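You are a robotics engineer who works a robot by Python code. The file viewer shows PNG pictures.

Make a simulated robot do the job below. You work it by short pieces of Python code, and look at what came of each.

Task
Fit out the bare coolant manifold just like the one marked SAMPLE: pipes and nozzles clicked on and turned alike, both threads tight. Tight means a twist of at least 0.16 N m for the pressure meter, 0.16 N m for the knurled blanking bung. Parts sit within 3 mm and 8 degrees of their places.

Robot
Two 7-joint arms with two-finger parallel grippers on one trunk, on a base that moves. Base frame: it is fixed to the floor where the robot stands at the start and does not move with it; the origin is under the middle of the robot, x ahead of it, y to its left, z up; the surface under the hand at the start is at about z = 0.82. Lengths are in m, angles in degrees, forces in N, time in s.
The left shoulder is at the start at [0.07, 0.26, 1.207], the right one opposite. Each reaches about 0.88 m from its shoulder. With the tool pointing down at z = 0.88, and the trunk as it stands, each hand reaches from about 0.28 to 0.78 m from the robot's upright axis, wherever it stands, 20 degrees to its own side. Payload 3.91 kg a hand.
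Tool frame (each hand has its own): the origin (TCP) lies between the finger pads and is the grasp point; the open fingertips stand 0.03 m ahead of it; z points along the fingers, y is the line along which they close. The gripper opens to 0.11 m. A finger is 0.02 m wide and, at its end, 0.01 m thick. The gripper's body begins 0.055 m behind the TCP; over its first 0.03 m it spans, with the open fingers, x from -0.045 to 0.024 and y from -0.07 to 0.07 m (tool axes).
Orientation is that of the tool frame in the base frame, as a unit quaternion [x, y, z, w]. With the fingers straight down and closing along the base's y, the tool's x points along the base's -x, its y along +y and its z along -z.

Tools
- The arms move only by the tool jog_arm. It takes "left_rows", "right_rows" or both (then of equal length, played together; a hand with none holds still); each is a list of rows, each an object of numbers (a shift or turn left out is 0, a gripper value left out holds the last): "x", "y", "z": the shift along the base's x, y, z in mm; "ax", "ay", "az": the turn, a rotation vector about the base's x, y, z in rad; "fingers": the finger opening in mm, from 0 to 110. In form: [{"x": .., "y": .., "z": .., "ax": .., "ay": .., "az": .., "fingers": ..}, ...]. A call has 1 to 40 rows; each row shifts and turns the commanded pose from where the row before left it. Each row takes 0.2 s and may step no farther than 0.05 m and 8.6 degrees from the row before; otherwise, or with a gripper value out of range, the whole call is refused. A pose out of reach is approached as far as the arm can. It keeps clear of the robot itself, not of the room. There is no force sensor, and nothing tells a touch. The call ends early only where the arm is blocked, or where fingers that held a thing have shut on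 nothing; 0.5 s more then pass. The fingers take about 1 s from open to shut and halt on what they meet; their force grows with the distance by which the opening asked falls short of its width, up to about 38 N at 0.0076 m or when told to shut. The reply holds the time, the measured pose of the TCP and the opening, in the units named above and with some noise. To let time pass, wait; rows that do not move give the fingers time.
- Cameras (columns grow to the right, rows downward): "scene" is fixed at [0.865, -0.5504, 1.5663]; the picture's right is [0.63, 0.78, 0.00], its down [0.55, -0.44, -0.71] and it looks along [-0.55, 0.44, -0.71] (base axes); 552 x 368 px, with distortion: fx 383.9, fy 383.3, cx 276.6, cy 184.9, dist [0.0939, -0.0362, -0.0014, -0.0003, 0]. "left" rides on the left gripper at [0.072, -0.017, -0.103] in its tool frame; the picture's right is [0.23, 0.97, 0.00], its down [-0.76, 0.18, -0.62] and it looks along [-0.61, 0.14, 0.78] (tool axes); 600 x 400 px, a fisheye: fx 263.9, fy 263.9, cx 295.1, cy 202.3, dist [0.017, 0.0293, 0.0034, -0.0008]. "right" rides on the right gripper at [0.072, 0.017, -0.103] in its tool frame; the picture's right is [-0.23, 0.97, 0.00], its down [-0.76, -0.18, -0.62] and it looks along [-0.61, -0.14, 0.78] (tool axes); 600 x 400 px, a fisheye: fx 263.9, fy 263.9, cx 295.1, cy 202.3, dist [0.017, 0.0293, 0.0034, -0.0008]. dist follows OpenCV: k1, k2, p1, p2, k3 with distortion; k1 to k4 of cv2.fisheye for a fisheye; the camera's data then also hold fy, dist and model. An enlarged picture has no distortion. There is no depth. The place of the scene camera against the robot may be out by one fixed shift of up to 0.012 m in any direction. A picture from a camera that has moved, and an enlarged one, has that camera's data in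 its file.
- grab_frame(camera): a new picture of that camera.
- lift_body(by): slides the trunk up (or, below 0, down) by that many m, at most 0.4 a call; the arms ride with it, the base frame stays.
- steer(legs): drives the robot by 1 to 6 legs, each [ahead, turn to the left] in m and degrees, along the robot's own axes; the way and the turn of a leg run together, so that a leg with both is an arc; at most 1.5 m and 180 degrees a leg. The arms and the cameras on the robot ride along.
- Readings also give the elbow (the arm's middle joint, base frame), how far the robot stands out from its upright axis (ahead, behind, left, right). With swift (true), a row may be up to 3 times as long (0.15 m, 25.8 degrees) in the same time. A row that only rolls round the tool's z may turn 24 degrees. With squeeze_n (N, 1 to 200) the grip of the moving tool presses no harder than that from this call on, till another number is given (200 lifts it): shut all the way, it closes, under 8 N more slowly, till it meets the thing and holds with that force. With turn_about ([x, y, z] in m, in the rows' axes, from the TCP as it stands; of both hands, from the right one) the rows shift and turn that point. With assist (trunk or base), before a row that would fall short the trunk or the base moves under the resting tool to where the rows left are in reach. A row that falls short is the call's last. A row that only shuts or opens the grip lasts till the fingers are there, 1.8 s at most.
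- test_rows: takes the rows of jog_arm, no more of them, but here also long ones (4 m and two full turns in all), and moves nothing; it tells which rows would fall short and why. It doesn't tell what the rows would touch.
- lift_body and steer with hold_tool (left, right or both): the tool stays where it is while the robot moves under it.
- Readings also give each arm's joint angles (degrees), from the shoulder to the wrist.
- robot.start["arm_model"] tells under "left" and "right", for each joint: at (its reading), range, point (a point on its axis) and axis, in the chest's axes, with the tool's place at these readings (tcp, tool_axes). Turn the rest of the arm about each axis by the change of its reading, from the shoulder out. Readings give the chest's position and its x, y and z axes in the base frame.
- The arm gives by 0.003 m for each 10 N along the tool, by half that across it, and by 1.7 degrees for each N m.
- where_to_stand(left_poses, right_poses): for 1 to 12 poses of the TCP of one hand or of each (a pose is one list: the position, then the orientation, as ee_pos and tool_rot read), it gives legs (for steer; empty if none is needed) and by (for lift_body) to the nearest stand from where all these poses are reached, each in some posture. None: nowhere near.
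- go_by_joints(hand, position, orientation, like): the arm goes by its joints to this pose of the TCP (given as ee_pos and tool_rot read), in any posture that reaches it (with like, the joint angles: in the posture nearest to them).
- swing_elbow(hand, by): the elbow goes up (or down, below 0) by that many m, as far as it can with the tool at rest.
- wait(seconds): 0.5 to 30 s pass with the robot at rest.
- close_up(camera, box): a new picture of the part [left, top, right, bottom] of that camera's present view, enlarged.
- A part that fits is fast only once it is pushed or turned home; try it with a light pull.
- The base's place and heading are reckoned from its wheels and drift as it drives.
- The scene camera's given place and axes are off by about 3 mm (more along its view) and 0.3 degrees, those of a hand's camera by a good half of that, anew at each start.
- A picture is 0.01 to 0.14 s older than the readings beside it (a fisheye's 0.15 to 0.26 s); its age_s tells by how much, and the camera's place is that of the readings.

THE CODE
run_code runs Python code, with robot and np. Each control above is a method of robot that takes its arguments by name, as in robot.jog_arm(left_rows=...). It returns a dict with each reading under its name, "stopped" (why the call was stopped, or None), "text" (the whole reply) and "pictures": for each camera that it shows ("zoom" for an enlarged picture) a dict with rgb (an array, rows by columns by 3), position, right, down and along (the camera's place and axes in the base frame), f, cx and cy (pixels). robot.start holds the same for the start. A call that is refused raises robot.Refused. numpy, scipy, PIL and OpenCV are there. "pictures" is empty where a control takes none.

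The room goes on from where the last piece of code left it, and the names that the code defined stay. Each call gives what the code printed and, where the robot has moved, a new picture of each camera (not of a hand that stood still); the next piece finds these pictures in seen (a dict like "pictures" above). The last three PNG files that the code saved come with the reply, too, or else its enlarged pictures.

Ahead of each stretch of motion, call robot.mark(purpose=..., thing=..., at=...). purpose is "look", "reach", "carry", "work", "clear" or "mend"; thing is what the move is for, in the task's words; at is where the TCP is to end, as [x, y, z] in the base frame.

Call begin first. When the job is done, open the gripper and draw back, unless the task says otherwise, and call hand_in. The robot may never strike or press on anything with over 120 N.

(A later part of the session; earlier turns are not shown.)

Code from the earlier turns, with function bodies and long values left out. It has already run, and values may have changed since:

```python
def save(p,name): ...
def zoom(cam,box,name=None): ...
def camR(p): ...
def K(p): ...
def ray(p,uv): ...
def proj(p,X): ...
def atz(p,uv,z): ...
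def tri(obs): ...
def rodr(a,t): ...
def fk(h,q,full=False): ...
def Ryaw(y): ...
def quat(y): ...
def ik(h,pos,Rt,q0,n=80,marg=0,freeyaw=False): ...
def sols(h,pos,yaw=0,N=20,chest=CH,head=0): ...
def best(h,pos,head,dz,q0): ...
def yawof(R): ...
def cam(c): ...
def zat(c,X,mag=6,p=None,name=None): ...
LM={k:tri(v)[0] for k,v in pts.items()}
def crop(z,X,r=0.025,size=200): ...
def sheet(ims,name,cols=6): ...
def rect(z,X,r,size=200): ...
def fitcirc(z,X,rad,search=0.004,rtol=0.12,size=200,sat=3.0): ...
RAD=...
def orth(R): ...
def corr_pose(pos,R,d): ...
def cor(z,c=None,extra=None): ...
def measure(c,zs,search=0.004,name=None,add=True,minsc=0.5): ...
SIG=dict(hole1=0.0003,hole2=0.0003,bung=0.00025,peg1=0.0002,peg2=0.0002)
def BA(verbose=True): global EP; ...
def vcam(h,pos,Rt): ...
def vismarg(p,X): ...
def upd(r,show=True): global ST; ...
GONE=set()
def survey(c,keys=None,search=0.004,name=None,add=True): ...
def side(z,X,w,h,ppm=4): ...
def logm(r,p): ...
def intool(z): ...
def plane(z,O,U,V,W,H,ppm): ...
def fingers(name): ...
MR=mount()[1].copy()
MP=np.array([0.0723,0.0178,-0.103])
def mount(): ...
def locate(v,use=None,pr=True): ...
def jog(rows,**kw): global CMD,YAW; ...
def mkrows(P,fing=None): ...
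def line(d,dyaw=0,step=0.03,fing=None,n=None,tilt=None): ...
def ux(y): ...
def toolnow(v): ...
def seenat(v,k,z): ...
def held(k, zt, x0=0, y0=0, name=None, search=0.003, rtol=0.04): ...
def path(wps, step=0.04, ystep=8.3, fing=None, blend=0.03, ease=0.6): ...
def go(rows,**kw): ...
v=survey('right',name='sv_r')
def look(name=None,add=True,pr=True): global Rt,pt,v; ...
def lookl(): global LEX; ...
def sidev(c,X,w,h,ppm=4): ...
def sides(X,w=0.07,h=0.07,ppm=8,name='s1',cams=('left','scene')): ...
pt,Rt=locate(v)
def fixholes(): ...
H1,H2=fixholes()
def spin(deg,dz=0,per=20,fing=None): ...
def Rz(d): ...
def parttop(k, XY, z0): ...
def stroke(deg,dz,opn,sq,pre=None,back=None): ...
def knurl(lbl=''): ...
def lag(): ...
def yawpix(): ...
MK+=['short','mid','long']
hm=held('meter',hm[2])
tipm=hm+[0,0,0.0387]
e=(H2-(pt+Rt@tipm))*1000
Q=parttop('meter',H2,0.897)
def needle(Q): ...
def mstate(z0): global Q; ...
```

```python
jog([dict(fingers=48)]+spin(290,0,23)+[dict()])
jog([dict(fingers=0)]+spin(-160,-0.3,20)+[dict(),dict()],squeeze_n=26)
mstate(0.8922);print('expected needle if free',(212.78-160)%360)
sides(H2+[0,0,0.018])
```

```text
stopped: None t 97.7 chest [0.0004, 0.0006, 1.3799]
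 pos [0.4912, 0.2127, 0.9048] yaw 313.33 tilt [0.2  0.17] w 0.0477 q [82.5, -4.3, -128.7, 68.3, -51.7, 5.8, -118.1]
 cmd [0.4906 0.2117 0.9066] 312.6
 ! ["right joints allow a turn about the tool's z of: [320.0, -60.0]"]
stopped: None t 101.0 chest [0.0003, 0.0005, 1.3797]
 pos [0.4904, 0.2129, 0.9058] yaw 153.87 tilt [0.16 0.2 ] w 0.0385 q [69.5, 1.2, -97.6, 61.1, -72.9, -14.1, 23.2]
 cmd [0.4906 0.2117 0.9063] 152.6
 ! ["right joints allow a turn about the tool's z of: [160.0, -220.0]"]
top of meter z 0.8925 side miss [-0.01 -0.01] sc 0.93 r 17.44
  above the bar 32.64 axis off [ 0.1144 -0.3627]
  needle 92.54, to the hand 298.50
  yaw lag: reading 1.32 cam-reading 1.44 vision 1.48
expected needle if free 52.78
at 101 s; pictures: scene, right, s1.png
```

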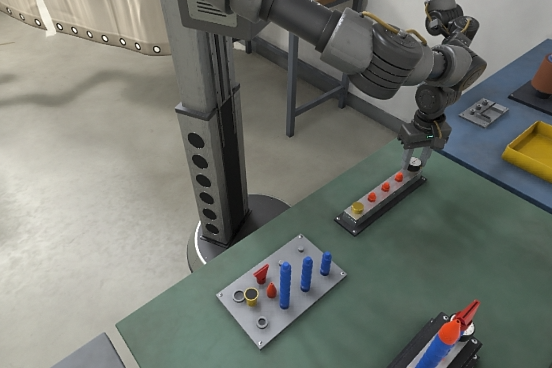

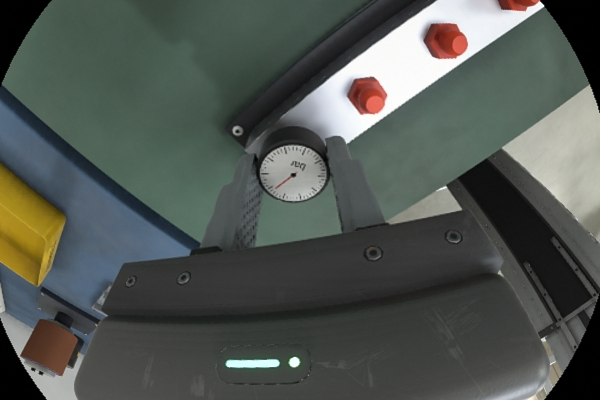

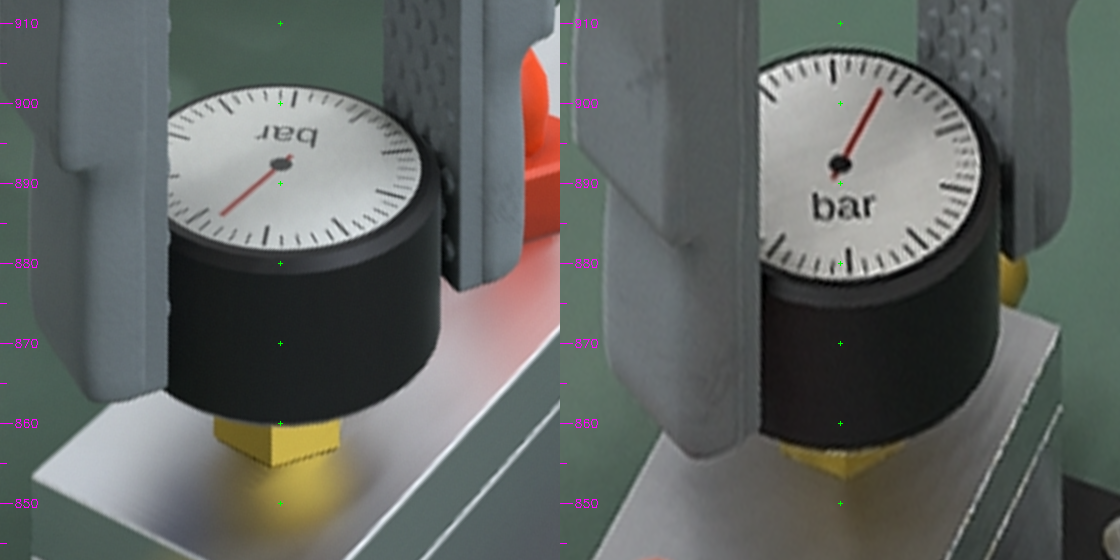

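```python
ya=yawof(Rt)
robot.mark(purpose='clear',thing='pressure meter',at=(pt+[0,0,0.04]).tolist())
jog([dict(fingers=48),dict(),dict()])
mstate(0.8925);print('spring back',ya-yawof(Rt),'-> N m',(ya-yawof(Rt))/1.7)
vs=survey('scene',['screwA','screwB','screwC','screwD','short','mid','long','cone','flare'],name='sv_s',add=False)
lookl()
sheet([sidev('left',np.r_[LM[k][:2],LM[k][2]-0.03],0.05,0.09,7)[0] for k in ('short','mid','long')],'s1.png')
```

```text
stopped: None t 102.2 chest [0.0004, 0.0008, 1.3797]
 pos [0.4904, 0.2133, 0.9056] yaw 153.40 tilt [0.05 0.22] w 0.0475 q [69.5, 1.2, -97.4, 61.0, -72.9, -14.1, 23.6]
 cmd [0.4906 0.2117 0.9063] 152.6
 ! ["right joints allow a turn about the tool's z of: [160.0, -220.0]"]
top of meter z 0.8925 side miss [0.02 0.02] sc 0.94 r 17.47
  above the bar 32.58 axis off [ 0.2284 -0.0546]
  needle 92.64, to the hand 299.14
  yaw lag: reading 0.84 cam-reading 0.94 vision 0.94
spring back 0.5341877336478547 -> N m 0.3142280786163851
at 102 s; pictures: scene, right, sv_s.png, s1.png
```

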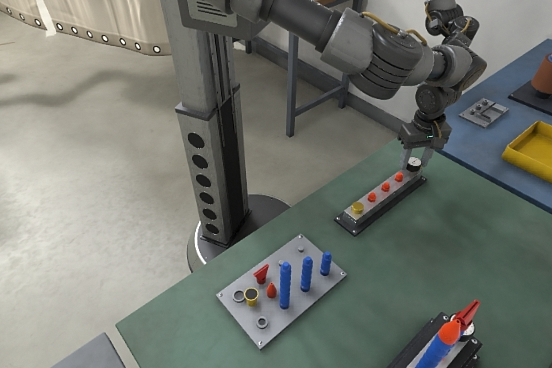

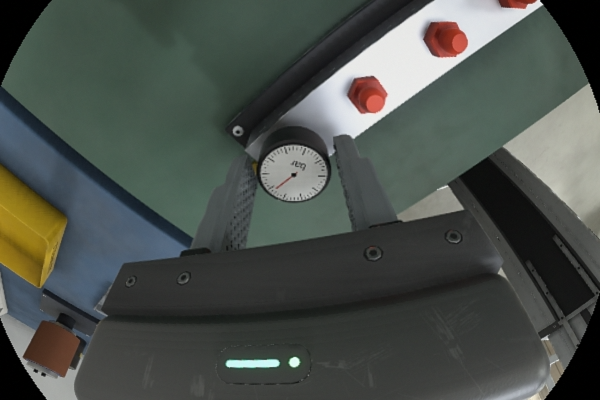

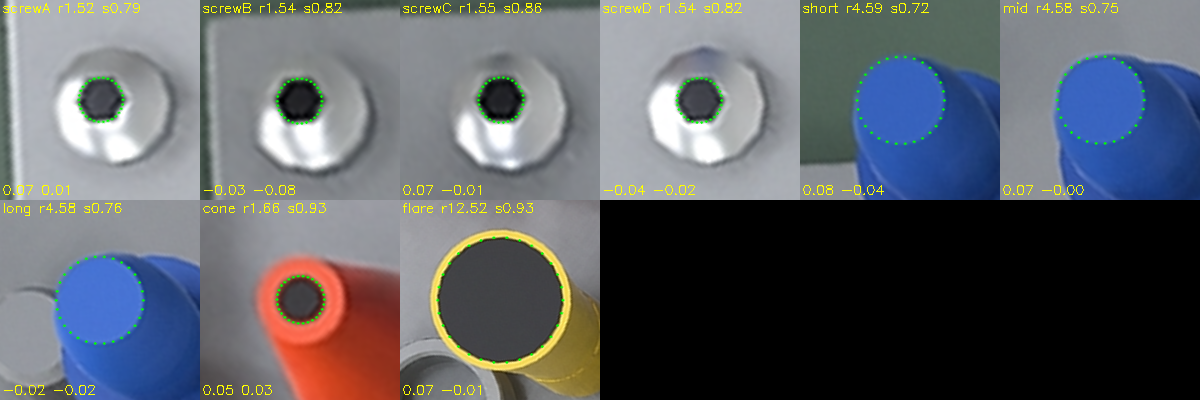

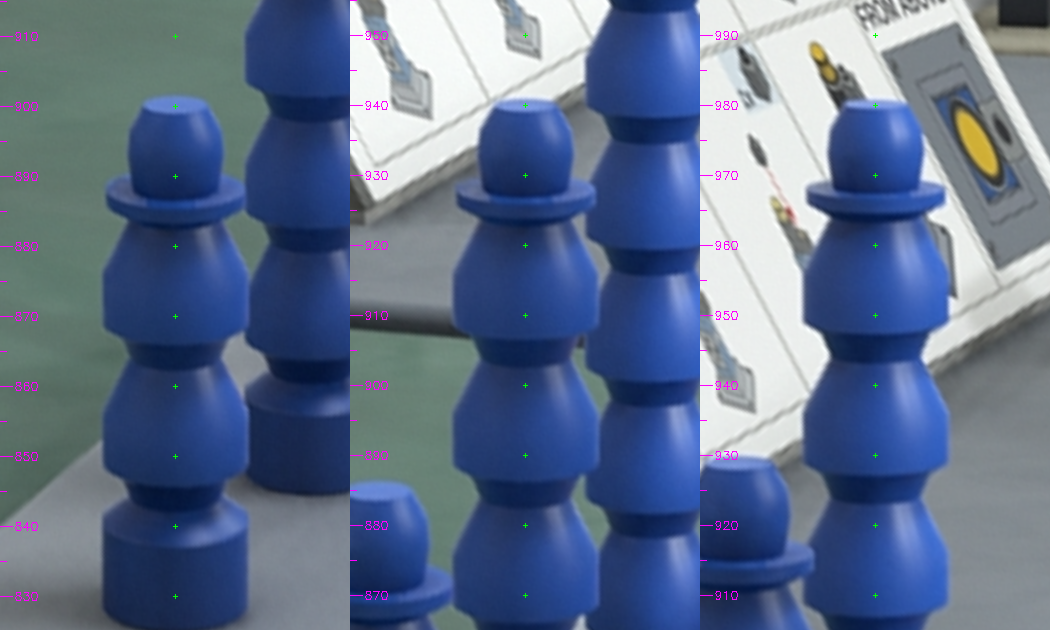

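```python
BA(False);H1,H2=fixholes();pt,Rt=locate(v)
def cyaw(): return yawof(Rt)%360
y0=cyaw();y1=78.
grasp=LM['short']+[0,0,-0.023];end=grasp+[0,0,0.03]
rows=path([np.r_[pt,y0],np.r_[pt+[0,0,0.05],y0],np.r_[end[:2],0.965,y1],np.r_[end,y1]],blend=0.025)
for r_ in rows[3:]: r_['fingers']=36
print(path.P.round(3))
robot.mark(purpose='reach',thing='short pipe',at=grasp.tolist())
go(rows+[dict(),dict()])
look('sv_r');print((end-pt)*1000)
```

```text
cost 48.2 EP [ 0.      0.001  -0.0004]
scene [-2.61 -6.81 -5.67] [-0.315  0.024 -0.363] sd [0.87 0.8  1.15]
left [-0.82 -1.82  0.39] [-0.074 -0.151 -0.109] sd [0.73 0.73 0.87]
right [ 0.61  0.09 -0.31] [-0.041 -0.019 -0.038] sd [0.29 0.5  0.63]
loc {'mD': 0.03, 'n2': 0.01, 'n3': 0.05} d [ 1.19  0.54 -0.72] [-0.04  0.02  0.01]
 tool by camera [0.491  0.2118 0.9061] yaw 153.52 tilt [-0.1   0.11] minus reading [ 0.61 -1.52  0.48] minus cmd [ 0.4   0.09 -0.22]
[[  0.491   0.212   0.906 153.52 ]
 [  0.491   0.212   0.924 153.52 ]
 [  0.493   0.201   0.953 151.458]
 [  0.5     0.163   0.957 144.031]
 [  0.508   0.125   0.958 136.503]
 [  0.515   0.086   0.959 128.976]
 [  0.522   0.048   0.96  121.449]
 [  0.53    0.009   0.961 113.921]
 [  0.537  -0.029   0.962 106.394]
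 [  0.545  -0.068   0.963  98.867]
 [  0.552  -0.107   0.963  91.339]
 [  0.559  -0.145   0.964  83.812]
 [  0.565  -0.174   0.946  78.1  ]
 [  0.565  -0.175   0.919  78.   ]
 [  0.565  -0.175   0.907  78.   ]]
stopped: None t 105.6 chest [0.0004, 0.001, 1.379]
 pos [0.5655, -0.1755, 0.9048] yaw 78.07 tilt [0.09 0.07] w 0.0364 q [70.0, 57.9, -106.1, 100.3, -58.8, -15.9, 79.5]
 cmd [ 0.5647 -0.1749  0.9073] 77.0
 ! ["right joints allow a turn about the tool's z of: [90.0, -260.0]"]
loc {'screwB': 0.05, 'mA': 0.03, 'peg1': 0.02, 'peg2': 0.05, 'short': 0.03, 'mid': 0.02} d [1.08 2.04 0.08] [-0.    0.09 -0.01]
 tool by camera [ 0.5636 -0.1742  0.9071] yaw 78.10 tilt [-0.12  0.03] minus reading [-1.88  1.33  2.27] minus cmd [-1.12  0.73 -0.27]
[ 1.5197 -0.6364  0.0443]
at 106 s; pictures: scene, right, sv_r.png
```

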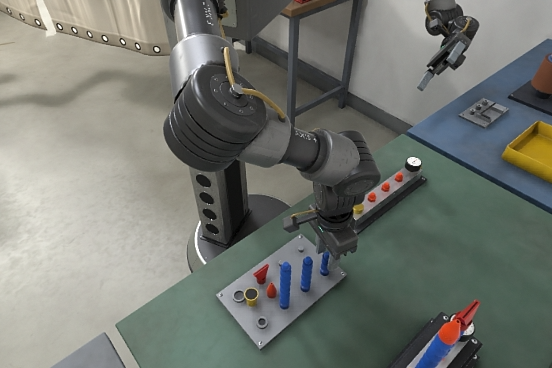

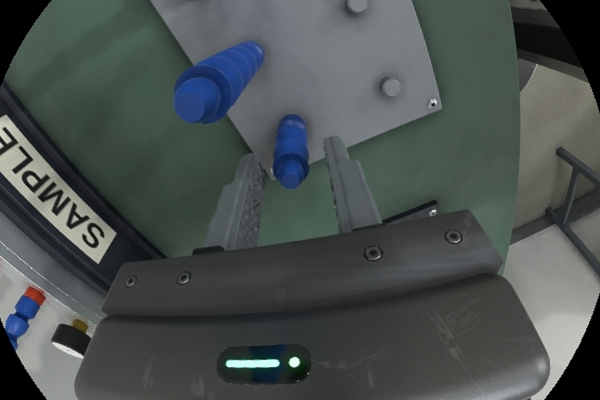

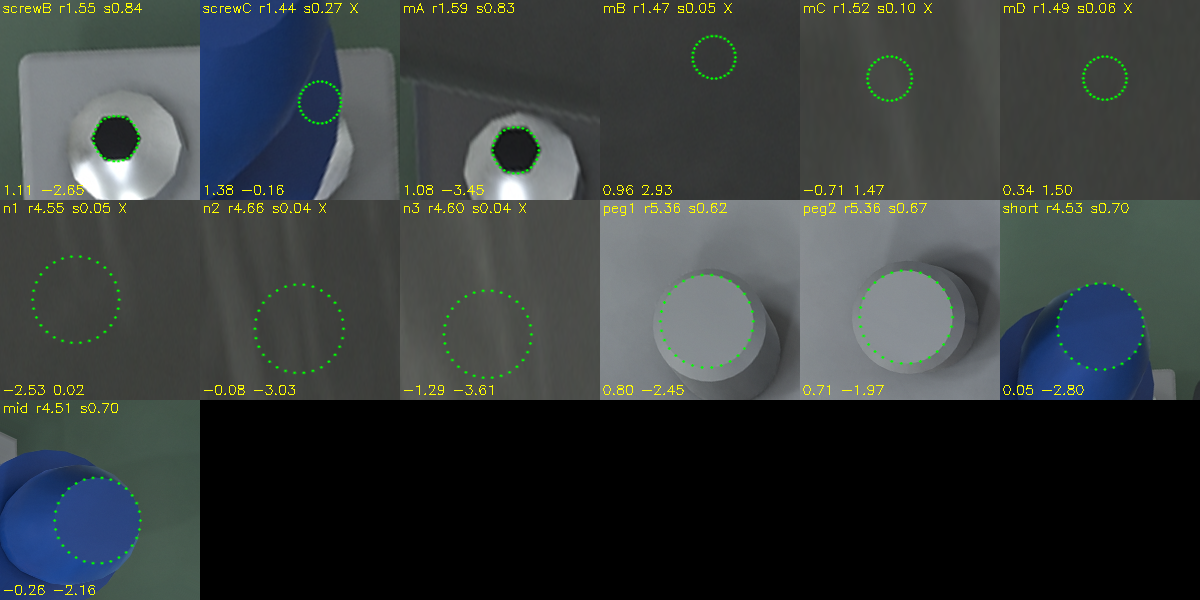

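```python
def look(name=None,add=True,pr=True):
    global v,pt,Rt
    v=survey('right',[k for k in MK if k not in GONE],search=0.006,name=name,add=add);pt,Rt=locate(v,pr=pr)
FC=np.array([0,-0.0003,0])
PLEN=dict(short=0.0712,mid=0.1112,long=0.1512)
def ztool(X,mag=5):
    p=cor(cam('right'),'right');R_=camR(p)@MR.T
    return intool(zat('right',p['position']+R_@(np.array(X)-MP),mag,p))
def inhand(X,r=0.018):
    return rect(ztool(X),np.array(X),r,360)
jog(line(grasp-Rt@FC-pt,0,0.014)+[dict(),dict(fingers=0),dict()],squeeze_n=200)
GONE.add('short');look()
hp=held('short',pt[2]-LM['short'][2])
bot=Rt.T@(LM['short']-[0,0,PLEN['short']]-pt);print('bottom in tool',bot*1000);ref=inhand(bot)
y0=cyaw();y1=90.;N=LM['n1'].copy()
end=N+[0,0,0.006]-Ryaw(y1)@bot
rows=path([np.r_[pt,y0],np.r_[pt+[0,0,0.02],y0],np.r_[pt[:2],0.95,y0],np.r_[end[:2],0.962,y1],np.r_[end,y1]],blend=0.02,step=0.03)
print(path.P.round(3))
robot.mark(purpose='carry',thing='short pipe',at=(end-[0,0,0.019]).tolist())
go(rows+[dict(),dict(),dict()])
look();h2=held('short',hp[2]);print('bottom - nipple top',(pt+Rt@bot-N)*1000)
sheet([ref,inhand(bot)],'ih.png')
sides(N+[0,0,0.008])
```

```text
stopped: None t 107.4 chest [0.0001, 0.0005, 1.3798]
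 pos [0.5679, -0.1732, 0.8776] yaw 78.07 tilt [-0.07  0.09] w 0.0182 q [66.5, 55.9, -106.4, 95.8, -55.1, -16.2, 76.7]
 cmd [ 0.566  -0.1755  0.8774] 77.0
 ! ["right joints allow a turn about the tool's z of: [100.0, -260.0]"]
loc {'screwB': 0.01, 'peg1': 0.02, 'mid': 0.02} d [ 1.15 -0.92 -0.23] [0.03 0.06 0.02]
 tool by camera [ 0.5651 -0.1742  0.8776] yaw 78.15 tilt [-0.15  0.02] minus reading [-2.81 -1.01  0.04] minus cmd [-0.88  1.27  0.26]
held short [  0.49  -0.3  -22.47] r 4.58 sc 0.76 by size [  0.22  -0.37 -22.17]
bottom in tool [ 0.5646 -0.3098 48.7295]
[[ 0.565 -0.174  0.878 78.151]
 [ 0.565 -0.174  0.89  78.151]
 [ 0.565 -0.174  0.914 78.151]
 [ 0.564 -0.172  0.942 78.278]
 [ 0.557 -0.148  0.951 79.539]
 [ 0.549 -0.121  0.953 80.967]
 [ 0.541 -0.095  0.954 82.396]
 [ 0.533 -0.068  0.956 83.824]
 [ 0.524 -0.041  0.957 85.252]
 [ 0.516 -0.014  0.959 86.681]
 [ 0.508  0.012  0.96  88.109]
 [ 0.5    0.039  0.96  89.535]
 [ 0.497  0.048  0.945 90.   ]
 [ 0.497  0.048  0.937 90.   ]]
stopped: None t 110.7 chest [-0.0001, 0.0008, 1.3796]
 pos [0.498, 0.0482, 0.9358] yaw 89.84 tilt [0.08 0.08] w 0.0182 q [76.7, 26.5, -107.7, 100.1, -68.5, -15.9, 100.6]
 cmd [0.4982 0.0466 0.9365] 88.9
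 ! ["right joints allow a turn about the tool's z of: [70.0, -280.0]"]
loc {'mB': 0.01} d [-0.19  0.35  0.23] [-0.03 -0.01 -0.02]
 tool by camera [0.4971 0.0471 0.9348] yaw 90.09 tilt [0.11 0.17] minus reading [-0.86 -1.08 -1.01] minus cmd [-1.11  0.57 -1.74]
held short [  0.48  -0.29 -22.47] r 4.58 sc 0.74 by size [  0.22  -0.36 -22.18]
bottom - nipple top [-0.1399 -0.5525  3.9914]
at 111 s; pictures: scene, right, ih.png, s1.png
```

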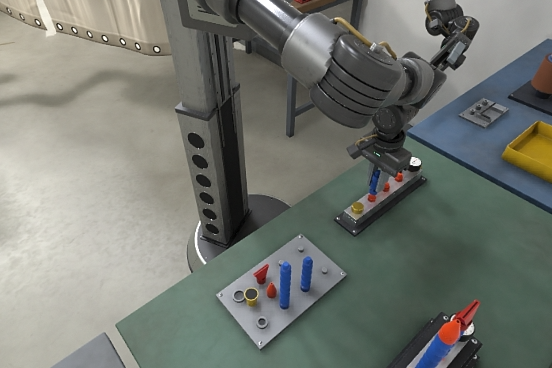

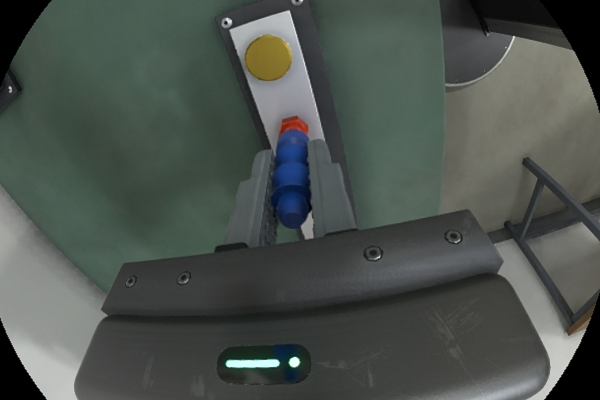

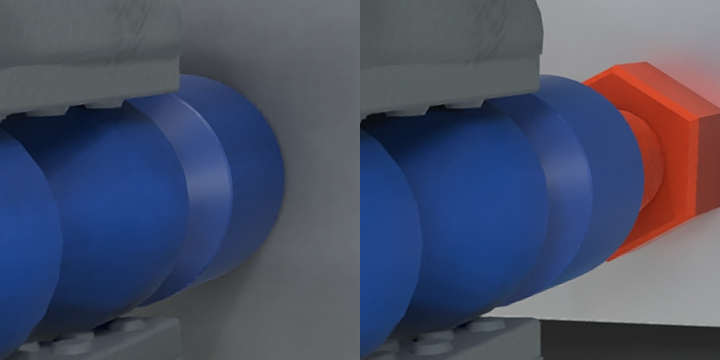

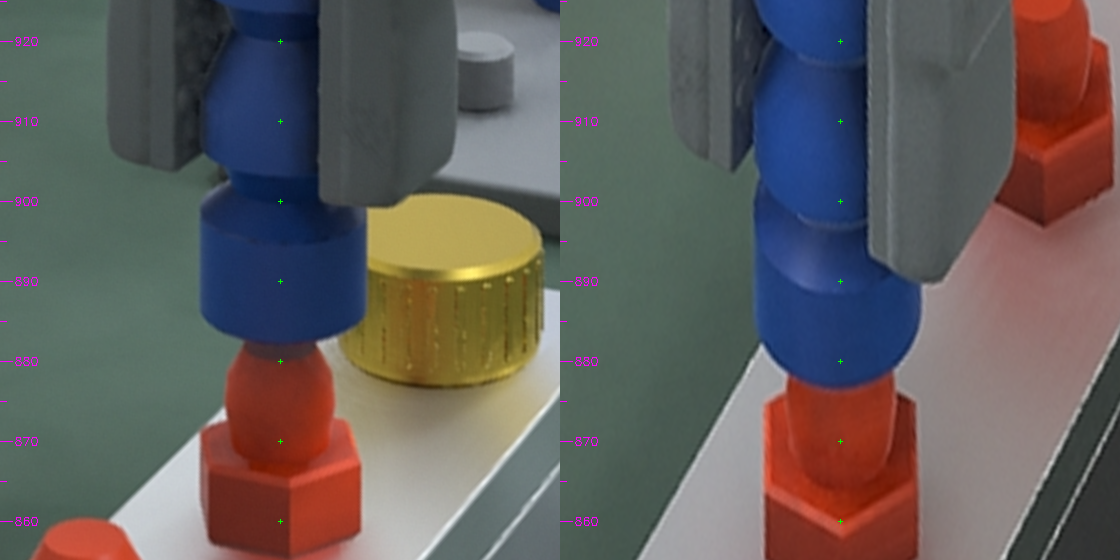

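```python
LM['bungF']=H1+[0,0,0.0161];RAD['bungF']=0.01295;SIG['bungF']=0.00015
LM['meterF']=H2+[0,0,0.0325];RAD['meterF']=0.01746
MK+=['bungF','meterF']
look();e=(N-(pt+Rt@bot))*1000;print(e)
robot.mark(purpose='work',thing='short pipe',at=(pt+(e+[0,0,-12.5])/1000).tolist())
tot=e[2]-12.5-5
jog([dict(x=e[0],y=e[1],z=-2)]+[dict(z=(tot+2)/6)]*6+[dict(),dict(),dict()])
look(add=False);h2=held('short',hp[2]);print('bottom - nipple top',(pt+Rt@bot-N)*1000)
sheet([ref,inhand(bot)],'ih.png')
sides(N+[0,0,0.008])
```

```text
loc {'mB': 0.04, 'bungF': 0.11} d [ 0.08  0.8  -0.12] [-0.01 -0.03 -0.03]
 tool by camera [0.4969 0.0473 0.9353] yaw 90.08 tilt [0.13 0.14] minus reading [-1.05 -0.95 -0.5 ] minus cmd [-1.3   0.7  -1.23]
[ 0.3129  0.4457 -4.5079]
stopped: None t 112.8 chest [-0.0015, -0.0002, 1.3798]
 pos [0.4978, 0.0474, 0.9197] yaw 89.84 tilt [0. 0.] w 0.0182 q [74.9, 25.8, -108.1, 97.3, -67.1, -16.6, 98.4]
 cmd [0.4986 0.047  0.9145] 88.9
 ! ["right joints allow a turn about the tool's z of: [80.0, -280.0]"]
loc {'mB': 0.03, 'bungF': 0.1} d [ 0.4  -1.25 -0.89] [ 0.09  0.   -0.02]
 tool by camera [0.4974 0.0478 0.9195] yaw 89.98 tilt [ 0.12 -0.07] minus reading [-0.41  0.4  -0.23] minus cmd [-1.17  0.8   4.94]
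held short [  0.48  -0.29 -22.47] r 4.58 sc 0.76 by size [  0.22  -0.36 -22.18]
bottom - nipple top [  0.124   -0.0745 -11.3253]
at 113 s; pictures: scene, right, ih.png, s1.png
```

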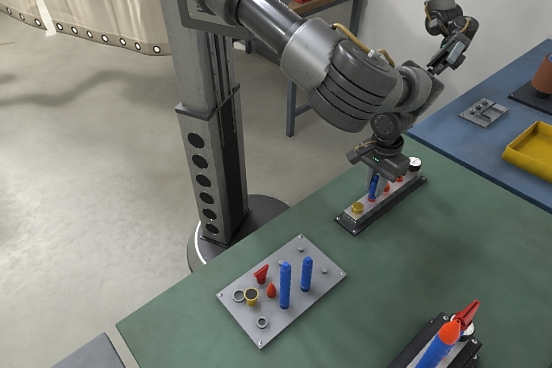

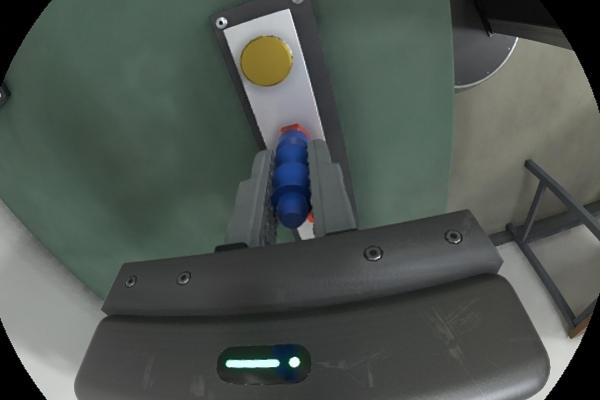

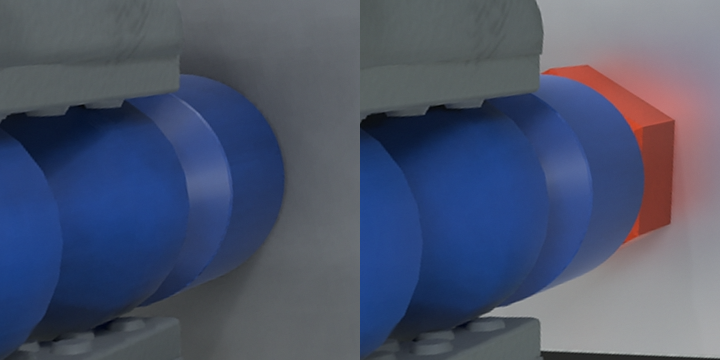

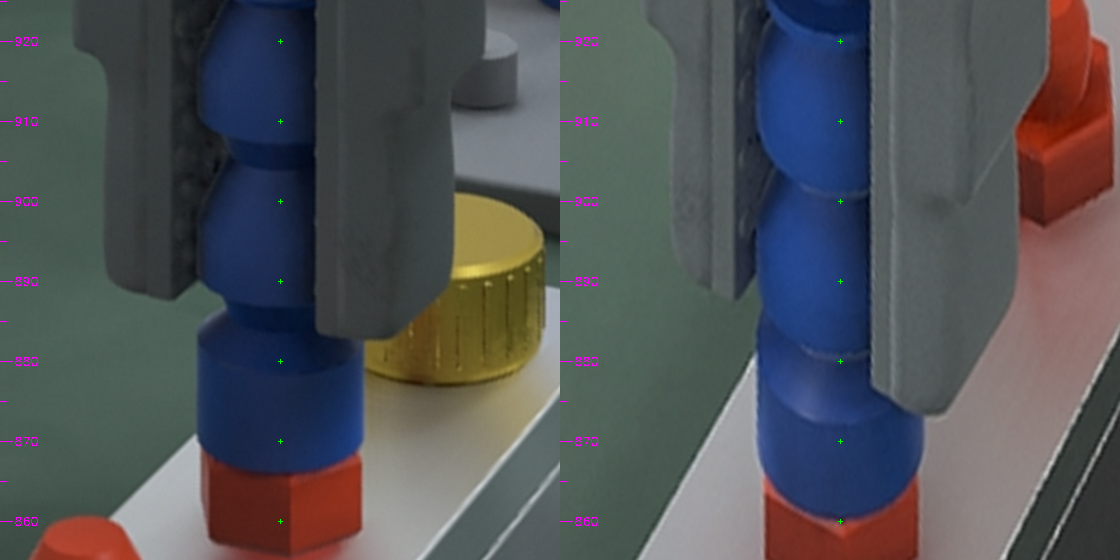

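```python
def pull(dz,X,k=None):
    z0=pt[2];lookl();a=sidev('left',X,0.04,0.05,10)[0]
    jog([dict(z=dz/3)]*3+[dict(),dict(),dict()])
    look(add=False);print('hand rose %.2f mm'%((pt[2]-z0)*1000))
    if k: held(k,hp[2],hp[0],hp[1])
    lookl();b=sidev('left',X,0.04,0.05,10)[0];sheet([a,b],'pull.png')
pull(7.8,N+[0,0,-0.005],'short')
```

```text
stopped: None t 114.1 chest [0.0015, -0.0005, 1.3799]
 pos [0.498, 0.0474, 0.9197] yaw 89.84 tilt [-0.08 -0.08] w 0.0182 q [74.9, 25.9, -108.0, 97.7, -67.2, -16.6, 98.6]
 cmd [0.4986 0.047  0.9223] 88.9
 ! ["right joints allow a turn about the tool's z of: [80.0, -280.0]"]
loc {'mB': 0.07, 'bungF': 0.15} d [ 0.13  0.41 -0.68] [ 0.04 -0.05 -0.05]
 tool by camera [0.4975 0.0477 0.9191] yaw 90.17 tilt [-0.16 -0.06] minus reading [-0.47  0.3  -0.63] minus cmd [-1.03  0.7  -3.26]
hand rose -0.40 mm
held short [  0.48  -0.29 -22.47] r 4.58 sc 0.75 by size [  0.18  -0.36 -22.14]
at 114 s; pictures: scene, pull.png
```

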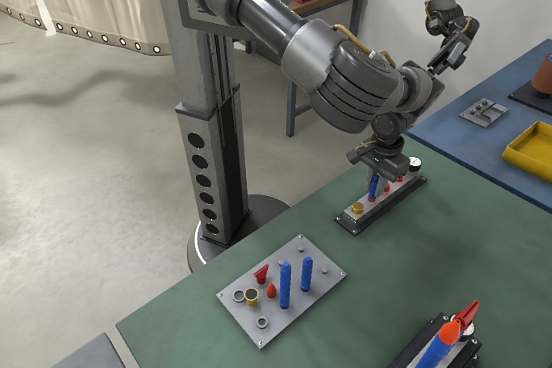

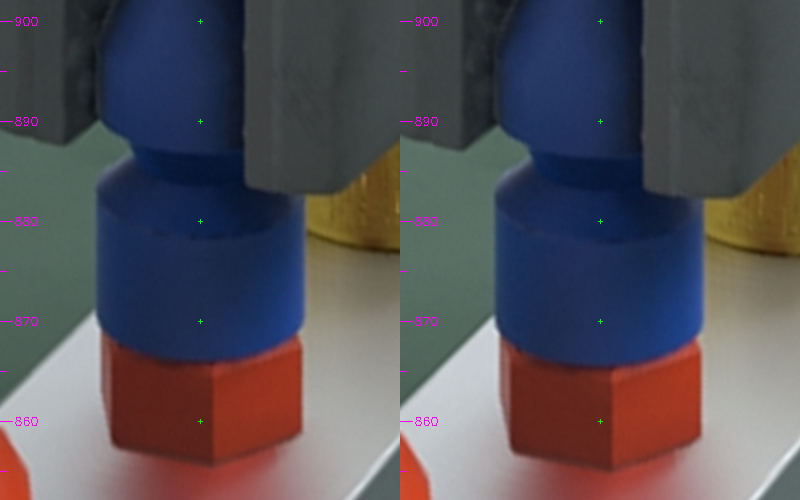

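```python
GONE.add('n1')
def release_to(thing_old,thing,grasp,y1,zup,zover,opn,opn0=36,pre=0.03):
    y0=cyaw();end=grasp+[0,0,pre]
    rows=path([np.r_[pt,y0],np.r_[pt[:2],zup,y0],np.r_[end[:2],zover,y1],np.r_[end,y1]],blend=0.02)
    for r_ in rows[4:]: r_['fingers']=opn
    print(path.P.round(3))
    t=robot.test_rows(right_rows=rows)['text'];assert 'every' in t,t
    robot.mark(purpose='clear',thing=thing_old,at=[float(pt[0]),float(pt[1]),zup])
    jog([dict(fingers=opn0)])
    robot.mark(purpose='reach',thing=thing,at=grasp.tolist())
    jog(rows+[dict(),dict()])
    look('sv_r');print((end-pt)*1000)
grasp=LM['mid']+[0,0,-0.023]
release_to('short pipe','middle-length pipe',grasp,85.,1.0,1.0,36)
```

```text
[[ 0.498  0.048  0.919 90.173]
 [ 0.498  0.048  0.935 90.173]
 [ 0.498  0.048  0.966 90.173]
 [ 0.5    0.038  0.998 89.991]
 [ 0.509  0.003  1.    89.35 ]
 [ 0.517 -0.032  1.    88.705]
 [ 0.526 -0.068  1.    88.061]
 [ 0.535 -0.103  1.    87.416]
 [ 0.544 -0.138  1.    86.771]
 [ 0.552 -0.173  1.    86.127]
 [ 0.561 -0.208  1.    85.482]
 [ 0.568 -0.235  0.983 85.003]
 [ 0.568 -0.235  0.958 85.   ]
 [ 0.568 -0.235  0.947 85.   ]]
stopped: None t 114.7 chest [0.0001, -0.0005, 1.3804]
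 pos [0.4991, 0.0502, 0.9226] yaw 89.84 tilt [0. 0.] w 0.0362 q [75.2, 26.0, -107.8, 97.9, -67.5, -16.4, 98.9]
 cmd [0.4986 0.047  0.9223] 88.9
 ! ["right joints allow a turn about the tool's z of: [80.0, -280.0]"]
stopped: None t 117.8 chest [0.0006, -0.0001, 1.3789]
 pos [0.5683, -0.2344, 0.9495] yaw 84.73 tilt [-0.15  0.33] w 0.0362 q [81.0, 67.6, -114.9, 105.8, -58.4, -11.7, 68.8]
 cmd [ 0.5687 -0.2354  0.9503] 83.7
 ! ["right joints allow a turn about the tool's z of: [100.0, -240.0]"]
loc {'screwB': 0.02, 'screwC': 0.01, 'peg1': 0.03, 'peg2': 0.05, 'cone': 0.03, 'mid': 0.0, 'long': 0.03} d [ 0.28 -0.09  0.18] [-0.02  0.09  0.01]
 tool by camera [ 0.567  -0.235   0.9501] yaw 84.90 tilt [-0.16  0.26] minus reading [-1.29 -0.6   0.56] minus cmd [-1.68  0.37 -0.22]
[ 0.6472  0.3266 -3.0361]
at 118 s; pictures: scene, right, sv_r.png
```

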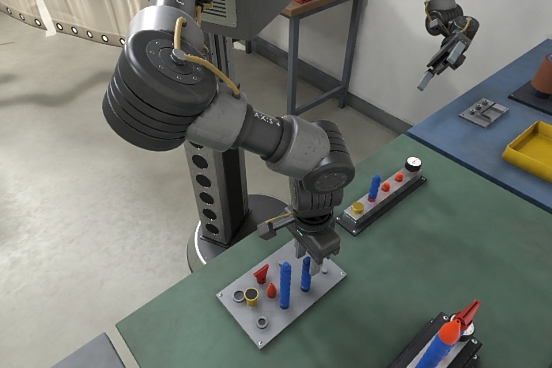

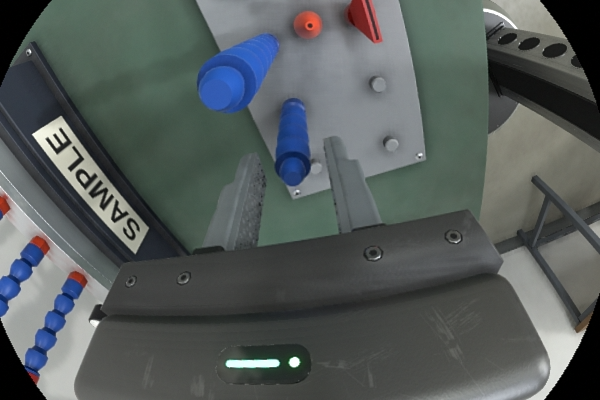

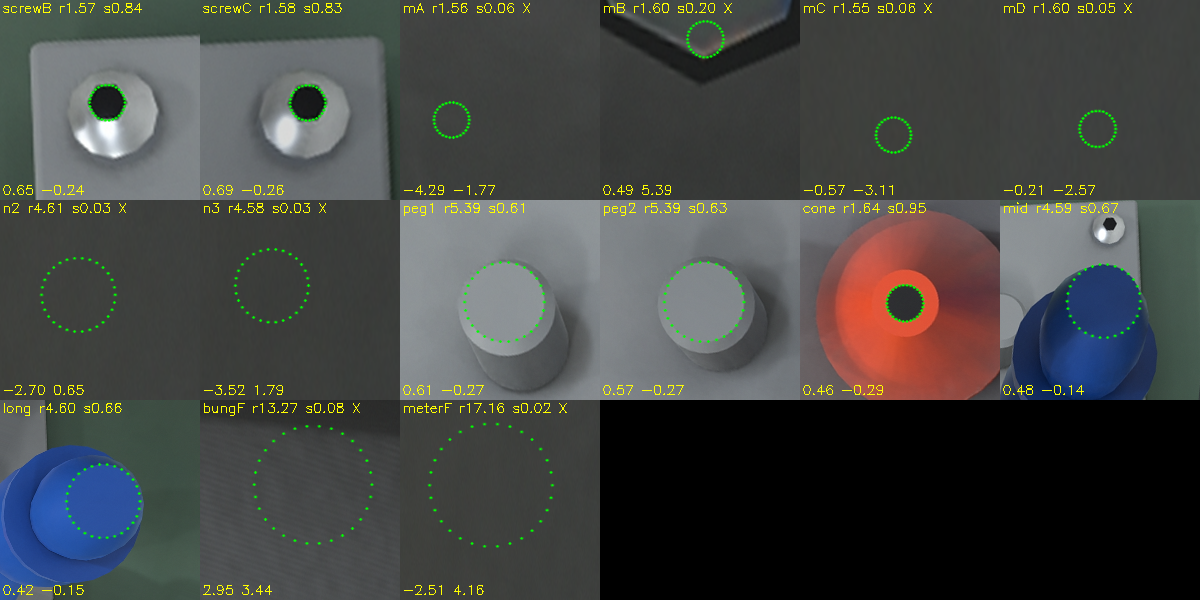

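```python
def take_pipe(k,thing,N,y1,via):
    global hp,bot,ref
    jog(line(grasp-Rt@FC-pt,0,0.014)+[dict(),dict(fingers=0),dict()],squeeze_n=200)
    GONE.add(k);look()
    hp=held(k,pt[2]-LM[k][2])
    bot=Rt.T@(LM[k]-[0,0,PLEN[k]]-pt);bot[1]=hp[1];print('bottom in tool',bot*1000);ref=inhand(bot)
    y0=cyaw();end=N+[0,0,0.006]-Ryaw(y1)@bot;zt=end[2]+0.024
    rows=path([np.r_[pt,y0],np.r_[pt+[0,0,0.02],y0],np.r_[pt[:2],zt-0.012,y0]]+[np.r_[w,zt,y1] for w in via]+[np.r_[end[:2],zt,y1],np.r_[end,y1]],blend=0.025,step=0.03)
    print(path.P.round(3))
    robot.mark(purpose='carry',thing=thing,at=(end-[0,0,0.018]).tolist())
    go(rows+[dict(),dict(),dict()])
    look();held(k,hp[2]);print('bottom - nipple top',(pt+Rt@bot-N)*1000)
    sheet([ref,inhand(bot)],'ih.png')
    sides(N+[0,0,0.008])
LM['shortF']=LM['n1']+[0,0,0.0712-0.012];RAD['shortF']=0.0046
N=LM['n3'].copy()
take_pipe('mid','middle-length pipe',N,95.,[[0.555,0.075]])
```

```text
stopped: None t 119.9 chest [0.001, 0.0003, 1.3789]
 pos [0.5696, -0.2341, 0.9165] yaw 84.73 tilt [-0.15  0.33] w 0.0183 q [76.2, 65.2, -115.2, 101.4, -53.5, -12.5, 66.6]
 cmd [ 0.569  -0.235   0.9172] 83.7
 ! ["right joints allow a turn about the tool's z of: [110.0, -240.0]"]
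loc {'screwB': 0.0, 'peg1': 0.06, 'peg2': 0.05, 'cone': 0.03, 'long': 0.01} d [ 1.05 -0.68 -0.91] [0.02 0.05 0.05]
 tool by camera [ 0.5681 -0.2343  0.9164] yaw 84.85 tilt [-0.2   0.25] minus reading [-1.49 -0.18 -0.09] minus cmd [-0.93  0.74 -0.84]
held mid [  0.51  -0.38 -23.61] r 4.55 sc 0.77 by size [ -0.24  -0.57 -22.78]
bottom in tool [ 0.7812 -0.3757 87.584 ]
[[ 0.568 -0.234  0.916 84.846]
 [ 0.568 -0.234  0.929 84.846]
 [ 0.568 -0.234  0.953 84.846]
 [ 0.568 -0.229  0.981 85.023]
 [ 0.567 -0.203  0.989 85.883]
 [ 0.566 -0.174  0.99  86.815]
 [ 0.564 -0.146  0.991 87.747]
 [ 0.563 -0.118  0.992 88.679]
 [ 0.562 -0.089  0.993 89.61 ]
 [ 0.561 -0.061  0.994 90.542]
 [ 0.56  -0.032  0.995 91.474]
 [ 0.558 -0.004  0.997 92.406]
 [ 0.557  0.024  0.998 93.338]
 [ 0.556  0.053  0.999 94.266]
 [ 0.549  0.08   1.    94.896]
 [ 0.533  0.104  1.    95.   ]
 [ 0.516  0.127  1.    95.   ]
 [ 0.499  0.149  0.998 95.   ]
 [ 0.493  0.158  0.984 95.   ]
 [ 0.493  0.158  0.976 95.   ]]
stopped: None t 124.4 chest [0.0001, 0.0004, 1.3795]
 pos [0.4931, 0.159, 0.9765] yaw 94.78 tilt [0.08 0.08] w 0.0183 q [84.5, 10.1, -110.8, 87.4, -67.9, -4.6, 100.7]
 cmd [0.4935 0.157  0.9765] 93.9
 ! ["right joints allow a turn about the tool's z of: [70.0, -290.0]"]
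loc {'n2': 0.0} d [-0.1  -0.05 -0.04] [ 0.01 -0.01 -0.  ]
 tool by camera [0.4928 0.1575 0.9772] yaw 94.81 tilt [0.15 0.18] minus reading [-0.29 -1.46  0.65] minus cmd [-0.71  0.53  0.68]
held mid [  0.51  -0.32 -23.61] r 4.55 sc 0.77 by size [ -0.27  -0.52 -22.76]
bottom - nipple top [0.4503 0.0608 7.5143]
at 124 s; pictures: scene, right, ih.png, s1.png
```

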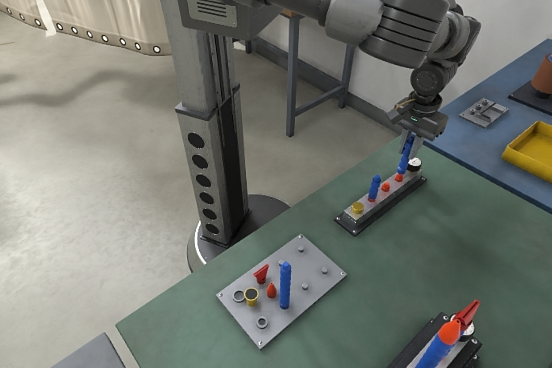

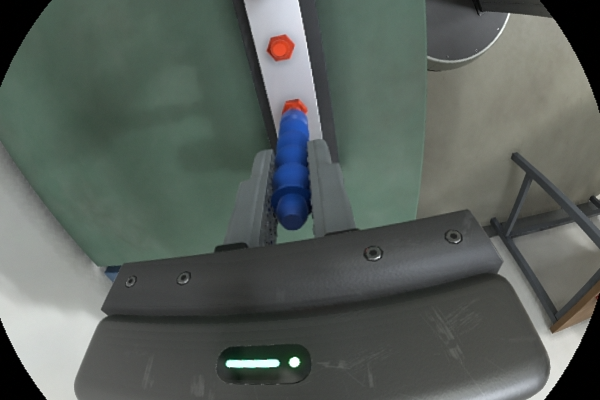

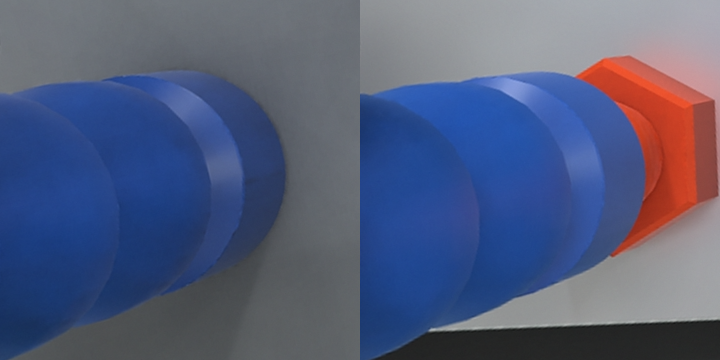

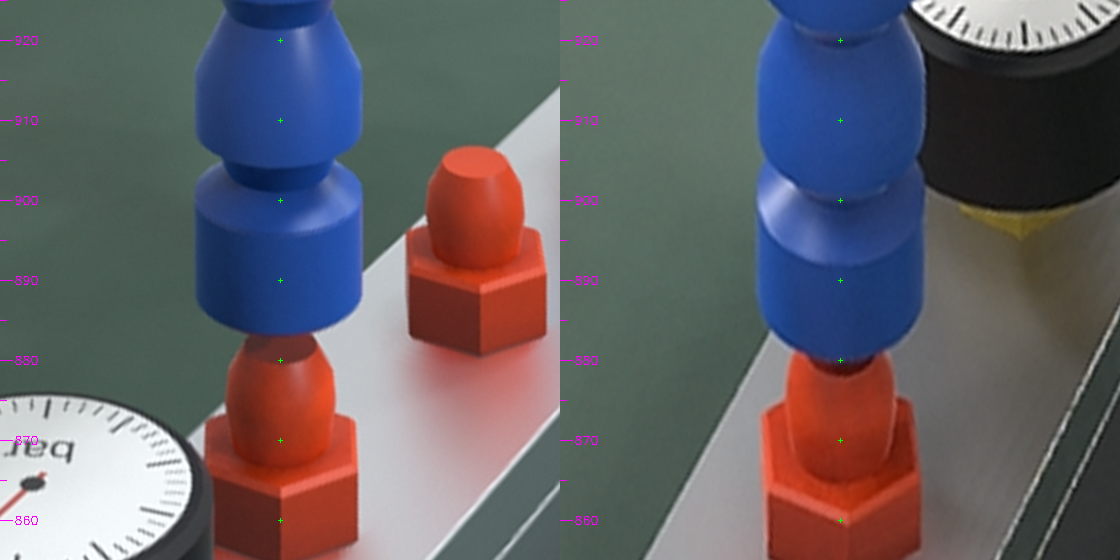

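```python
def press(dx,dy,tot,thing,over=5.7):
    robot.mark(purpose='work',thing=thing,at=(pt+np.array([dx,dy,-tot])/1000).tolist())
    jog([dict(x=dx,y=dy,z=-2.5)]+[dict(z=-(tot+over-2.5)/6)]*6+[dict(),dict(),dict()])
    look(add=False)
press(-0.15,-0.3,18.7,'middle-length pipe')
held('mid',hp[2]);print('bottom - nipple top',(pt+Rt@bot-N)*1000)
sides(N+[0,0,0.008])
```

```text
stopped: None t 126.5 chest [-0.0022, -0.0009, 1.38]
 pos [0.4934, 0.1585, 0.9574] yaw 94.78 tilt [0.16 0.01] w 0.0183 q [82.5, 9.7, -111.5, 85.0, -66.6, -5.6, 98.9]
 cmd [0.4934 0.1567 0.9521] 93.9
 ! ["right joints allow a turn about the tool's z of: [80.0, -280.0]"]
loc {'n2': 0.0} d [ 0.13 -0.05 -0.02] [0.   0.01 0.01]
 tool by camera [0.4927 0.1577 0.9568] yaw 94.79 tilt [0.17 0.17] minus reading [-0.65 -0.82 -0.57] minus cmd [-0.62  0.96  4.76]
held mid [  0.51  -0.3  -23.61] r 4.55 sc 0.77 by size [ -0.26  -0.5  -22.76]
bottom - nipple top [  0.4144   0.1806 -12.8058]
at 127 s; pictures: scene, right, s1.png
```

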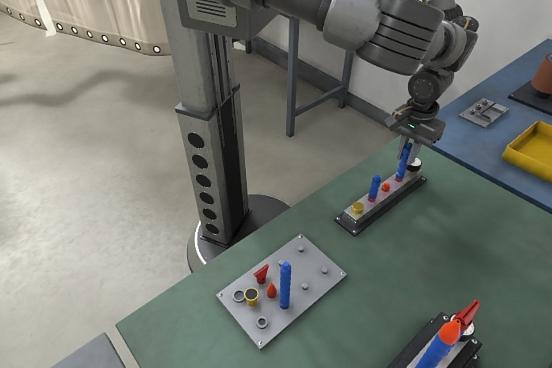

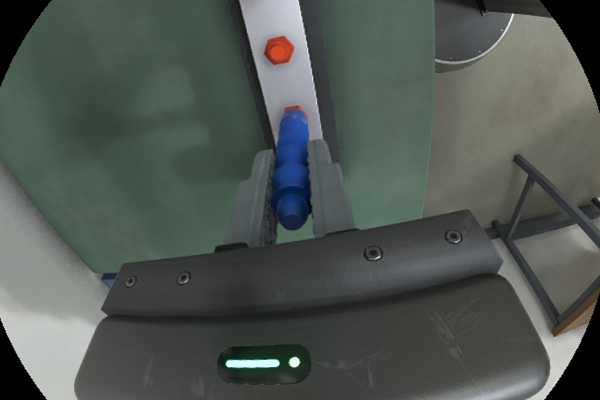

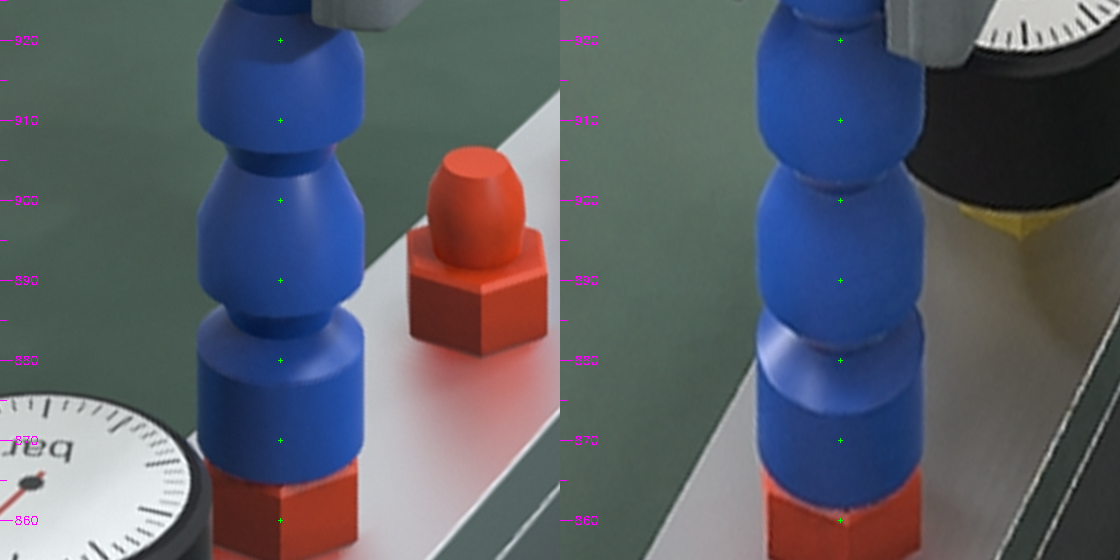

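```python
pull(7.8,N+[0,0,-0.005],'mid')
```

```text
stopped: None t 127.8 chest [0.0015, 0.0006, 1.3794]
 pos [0.4934, 0.1583, 0.9574] yaw 94.78 tilt [0.16 0.17] w 0.0183 q [82.5, 9.9, -111.3, 85.7, -66.7, -5.9, 99.3]
 cmd [0.4934 0.1567 0.9599] 93.9
 ! ["right joints allow a turn about the tool's z of: [80.0, -290.0]"]
loc {'n2': 0.0} d [ 0.11 -0.04 -0.02] [0.   0.01 0.  ]
 tool by camera [0.4928 0.1575 0.9568] yaw 94.76 tilt [0.13 0.26] minus reading [-0.58 -0.77 -0.56] minus cmd [-0.55  0.81 -3.04]
hand rose 0.01 mm
held mid [  0.51  -0.3  -23.61] r 4.55 sc 0.78 by size [ -0.27  -0.49 -22.76]
at 128 s; pictures: scene, pull.png
```

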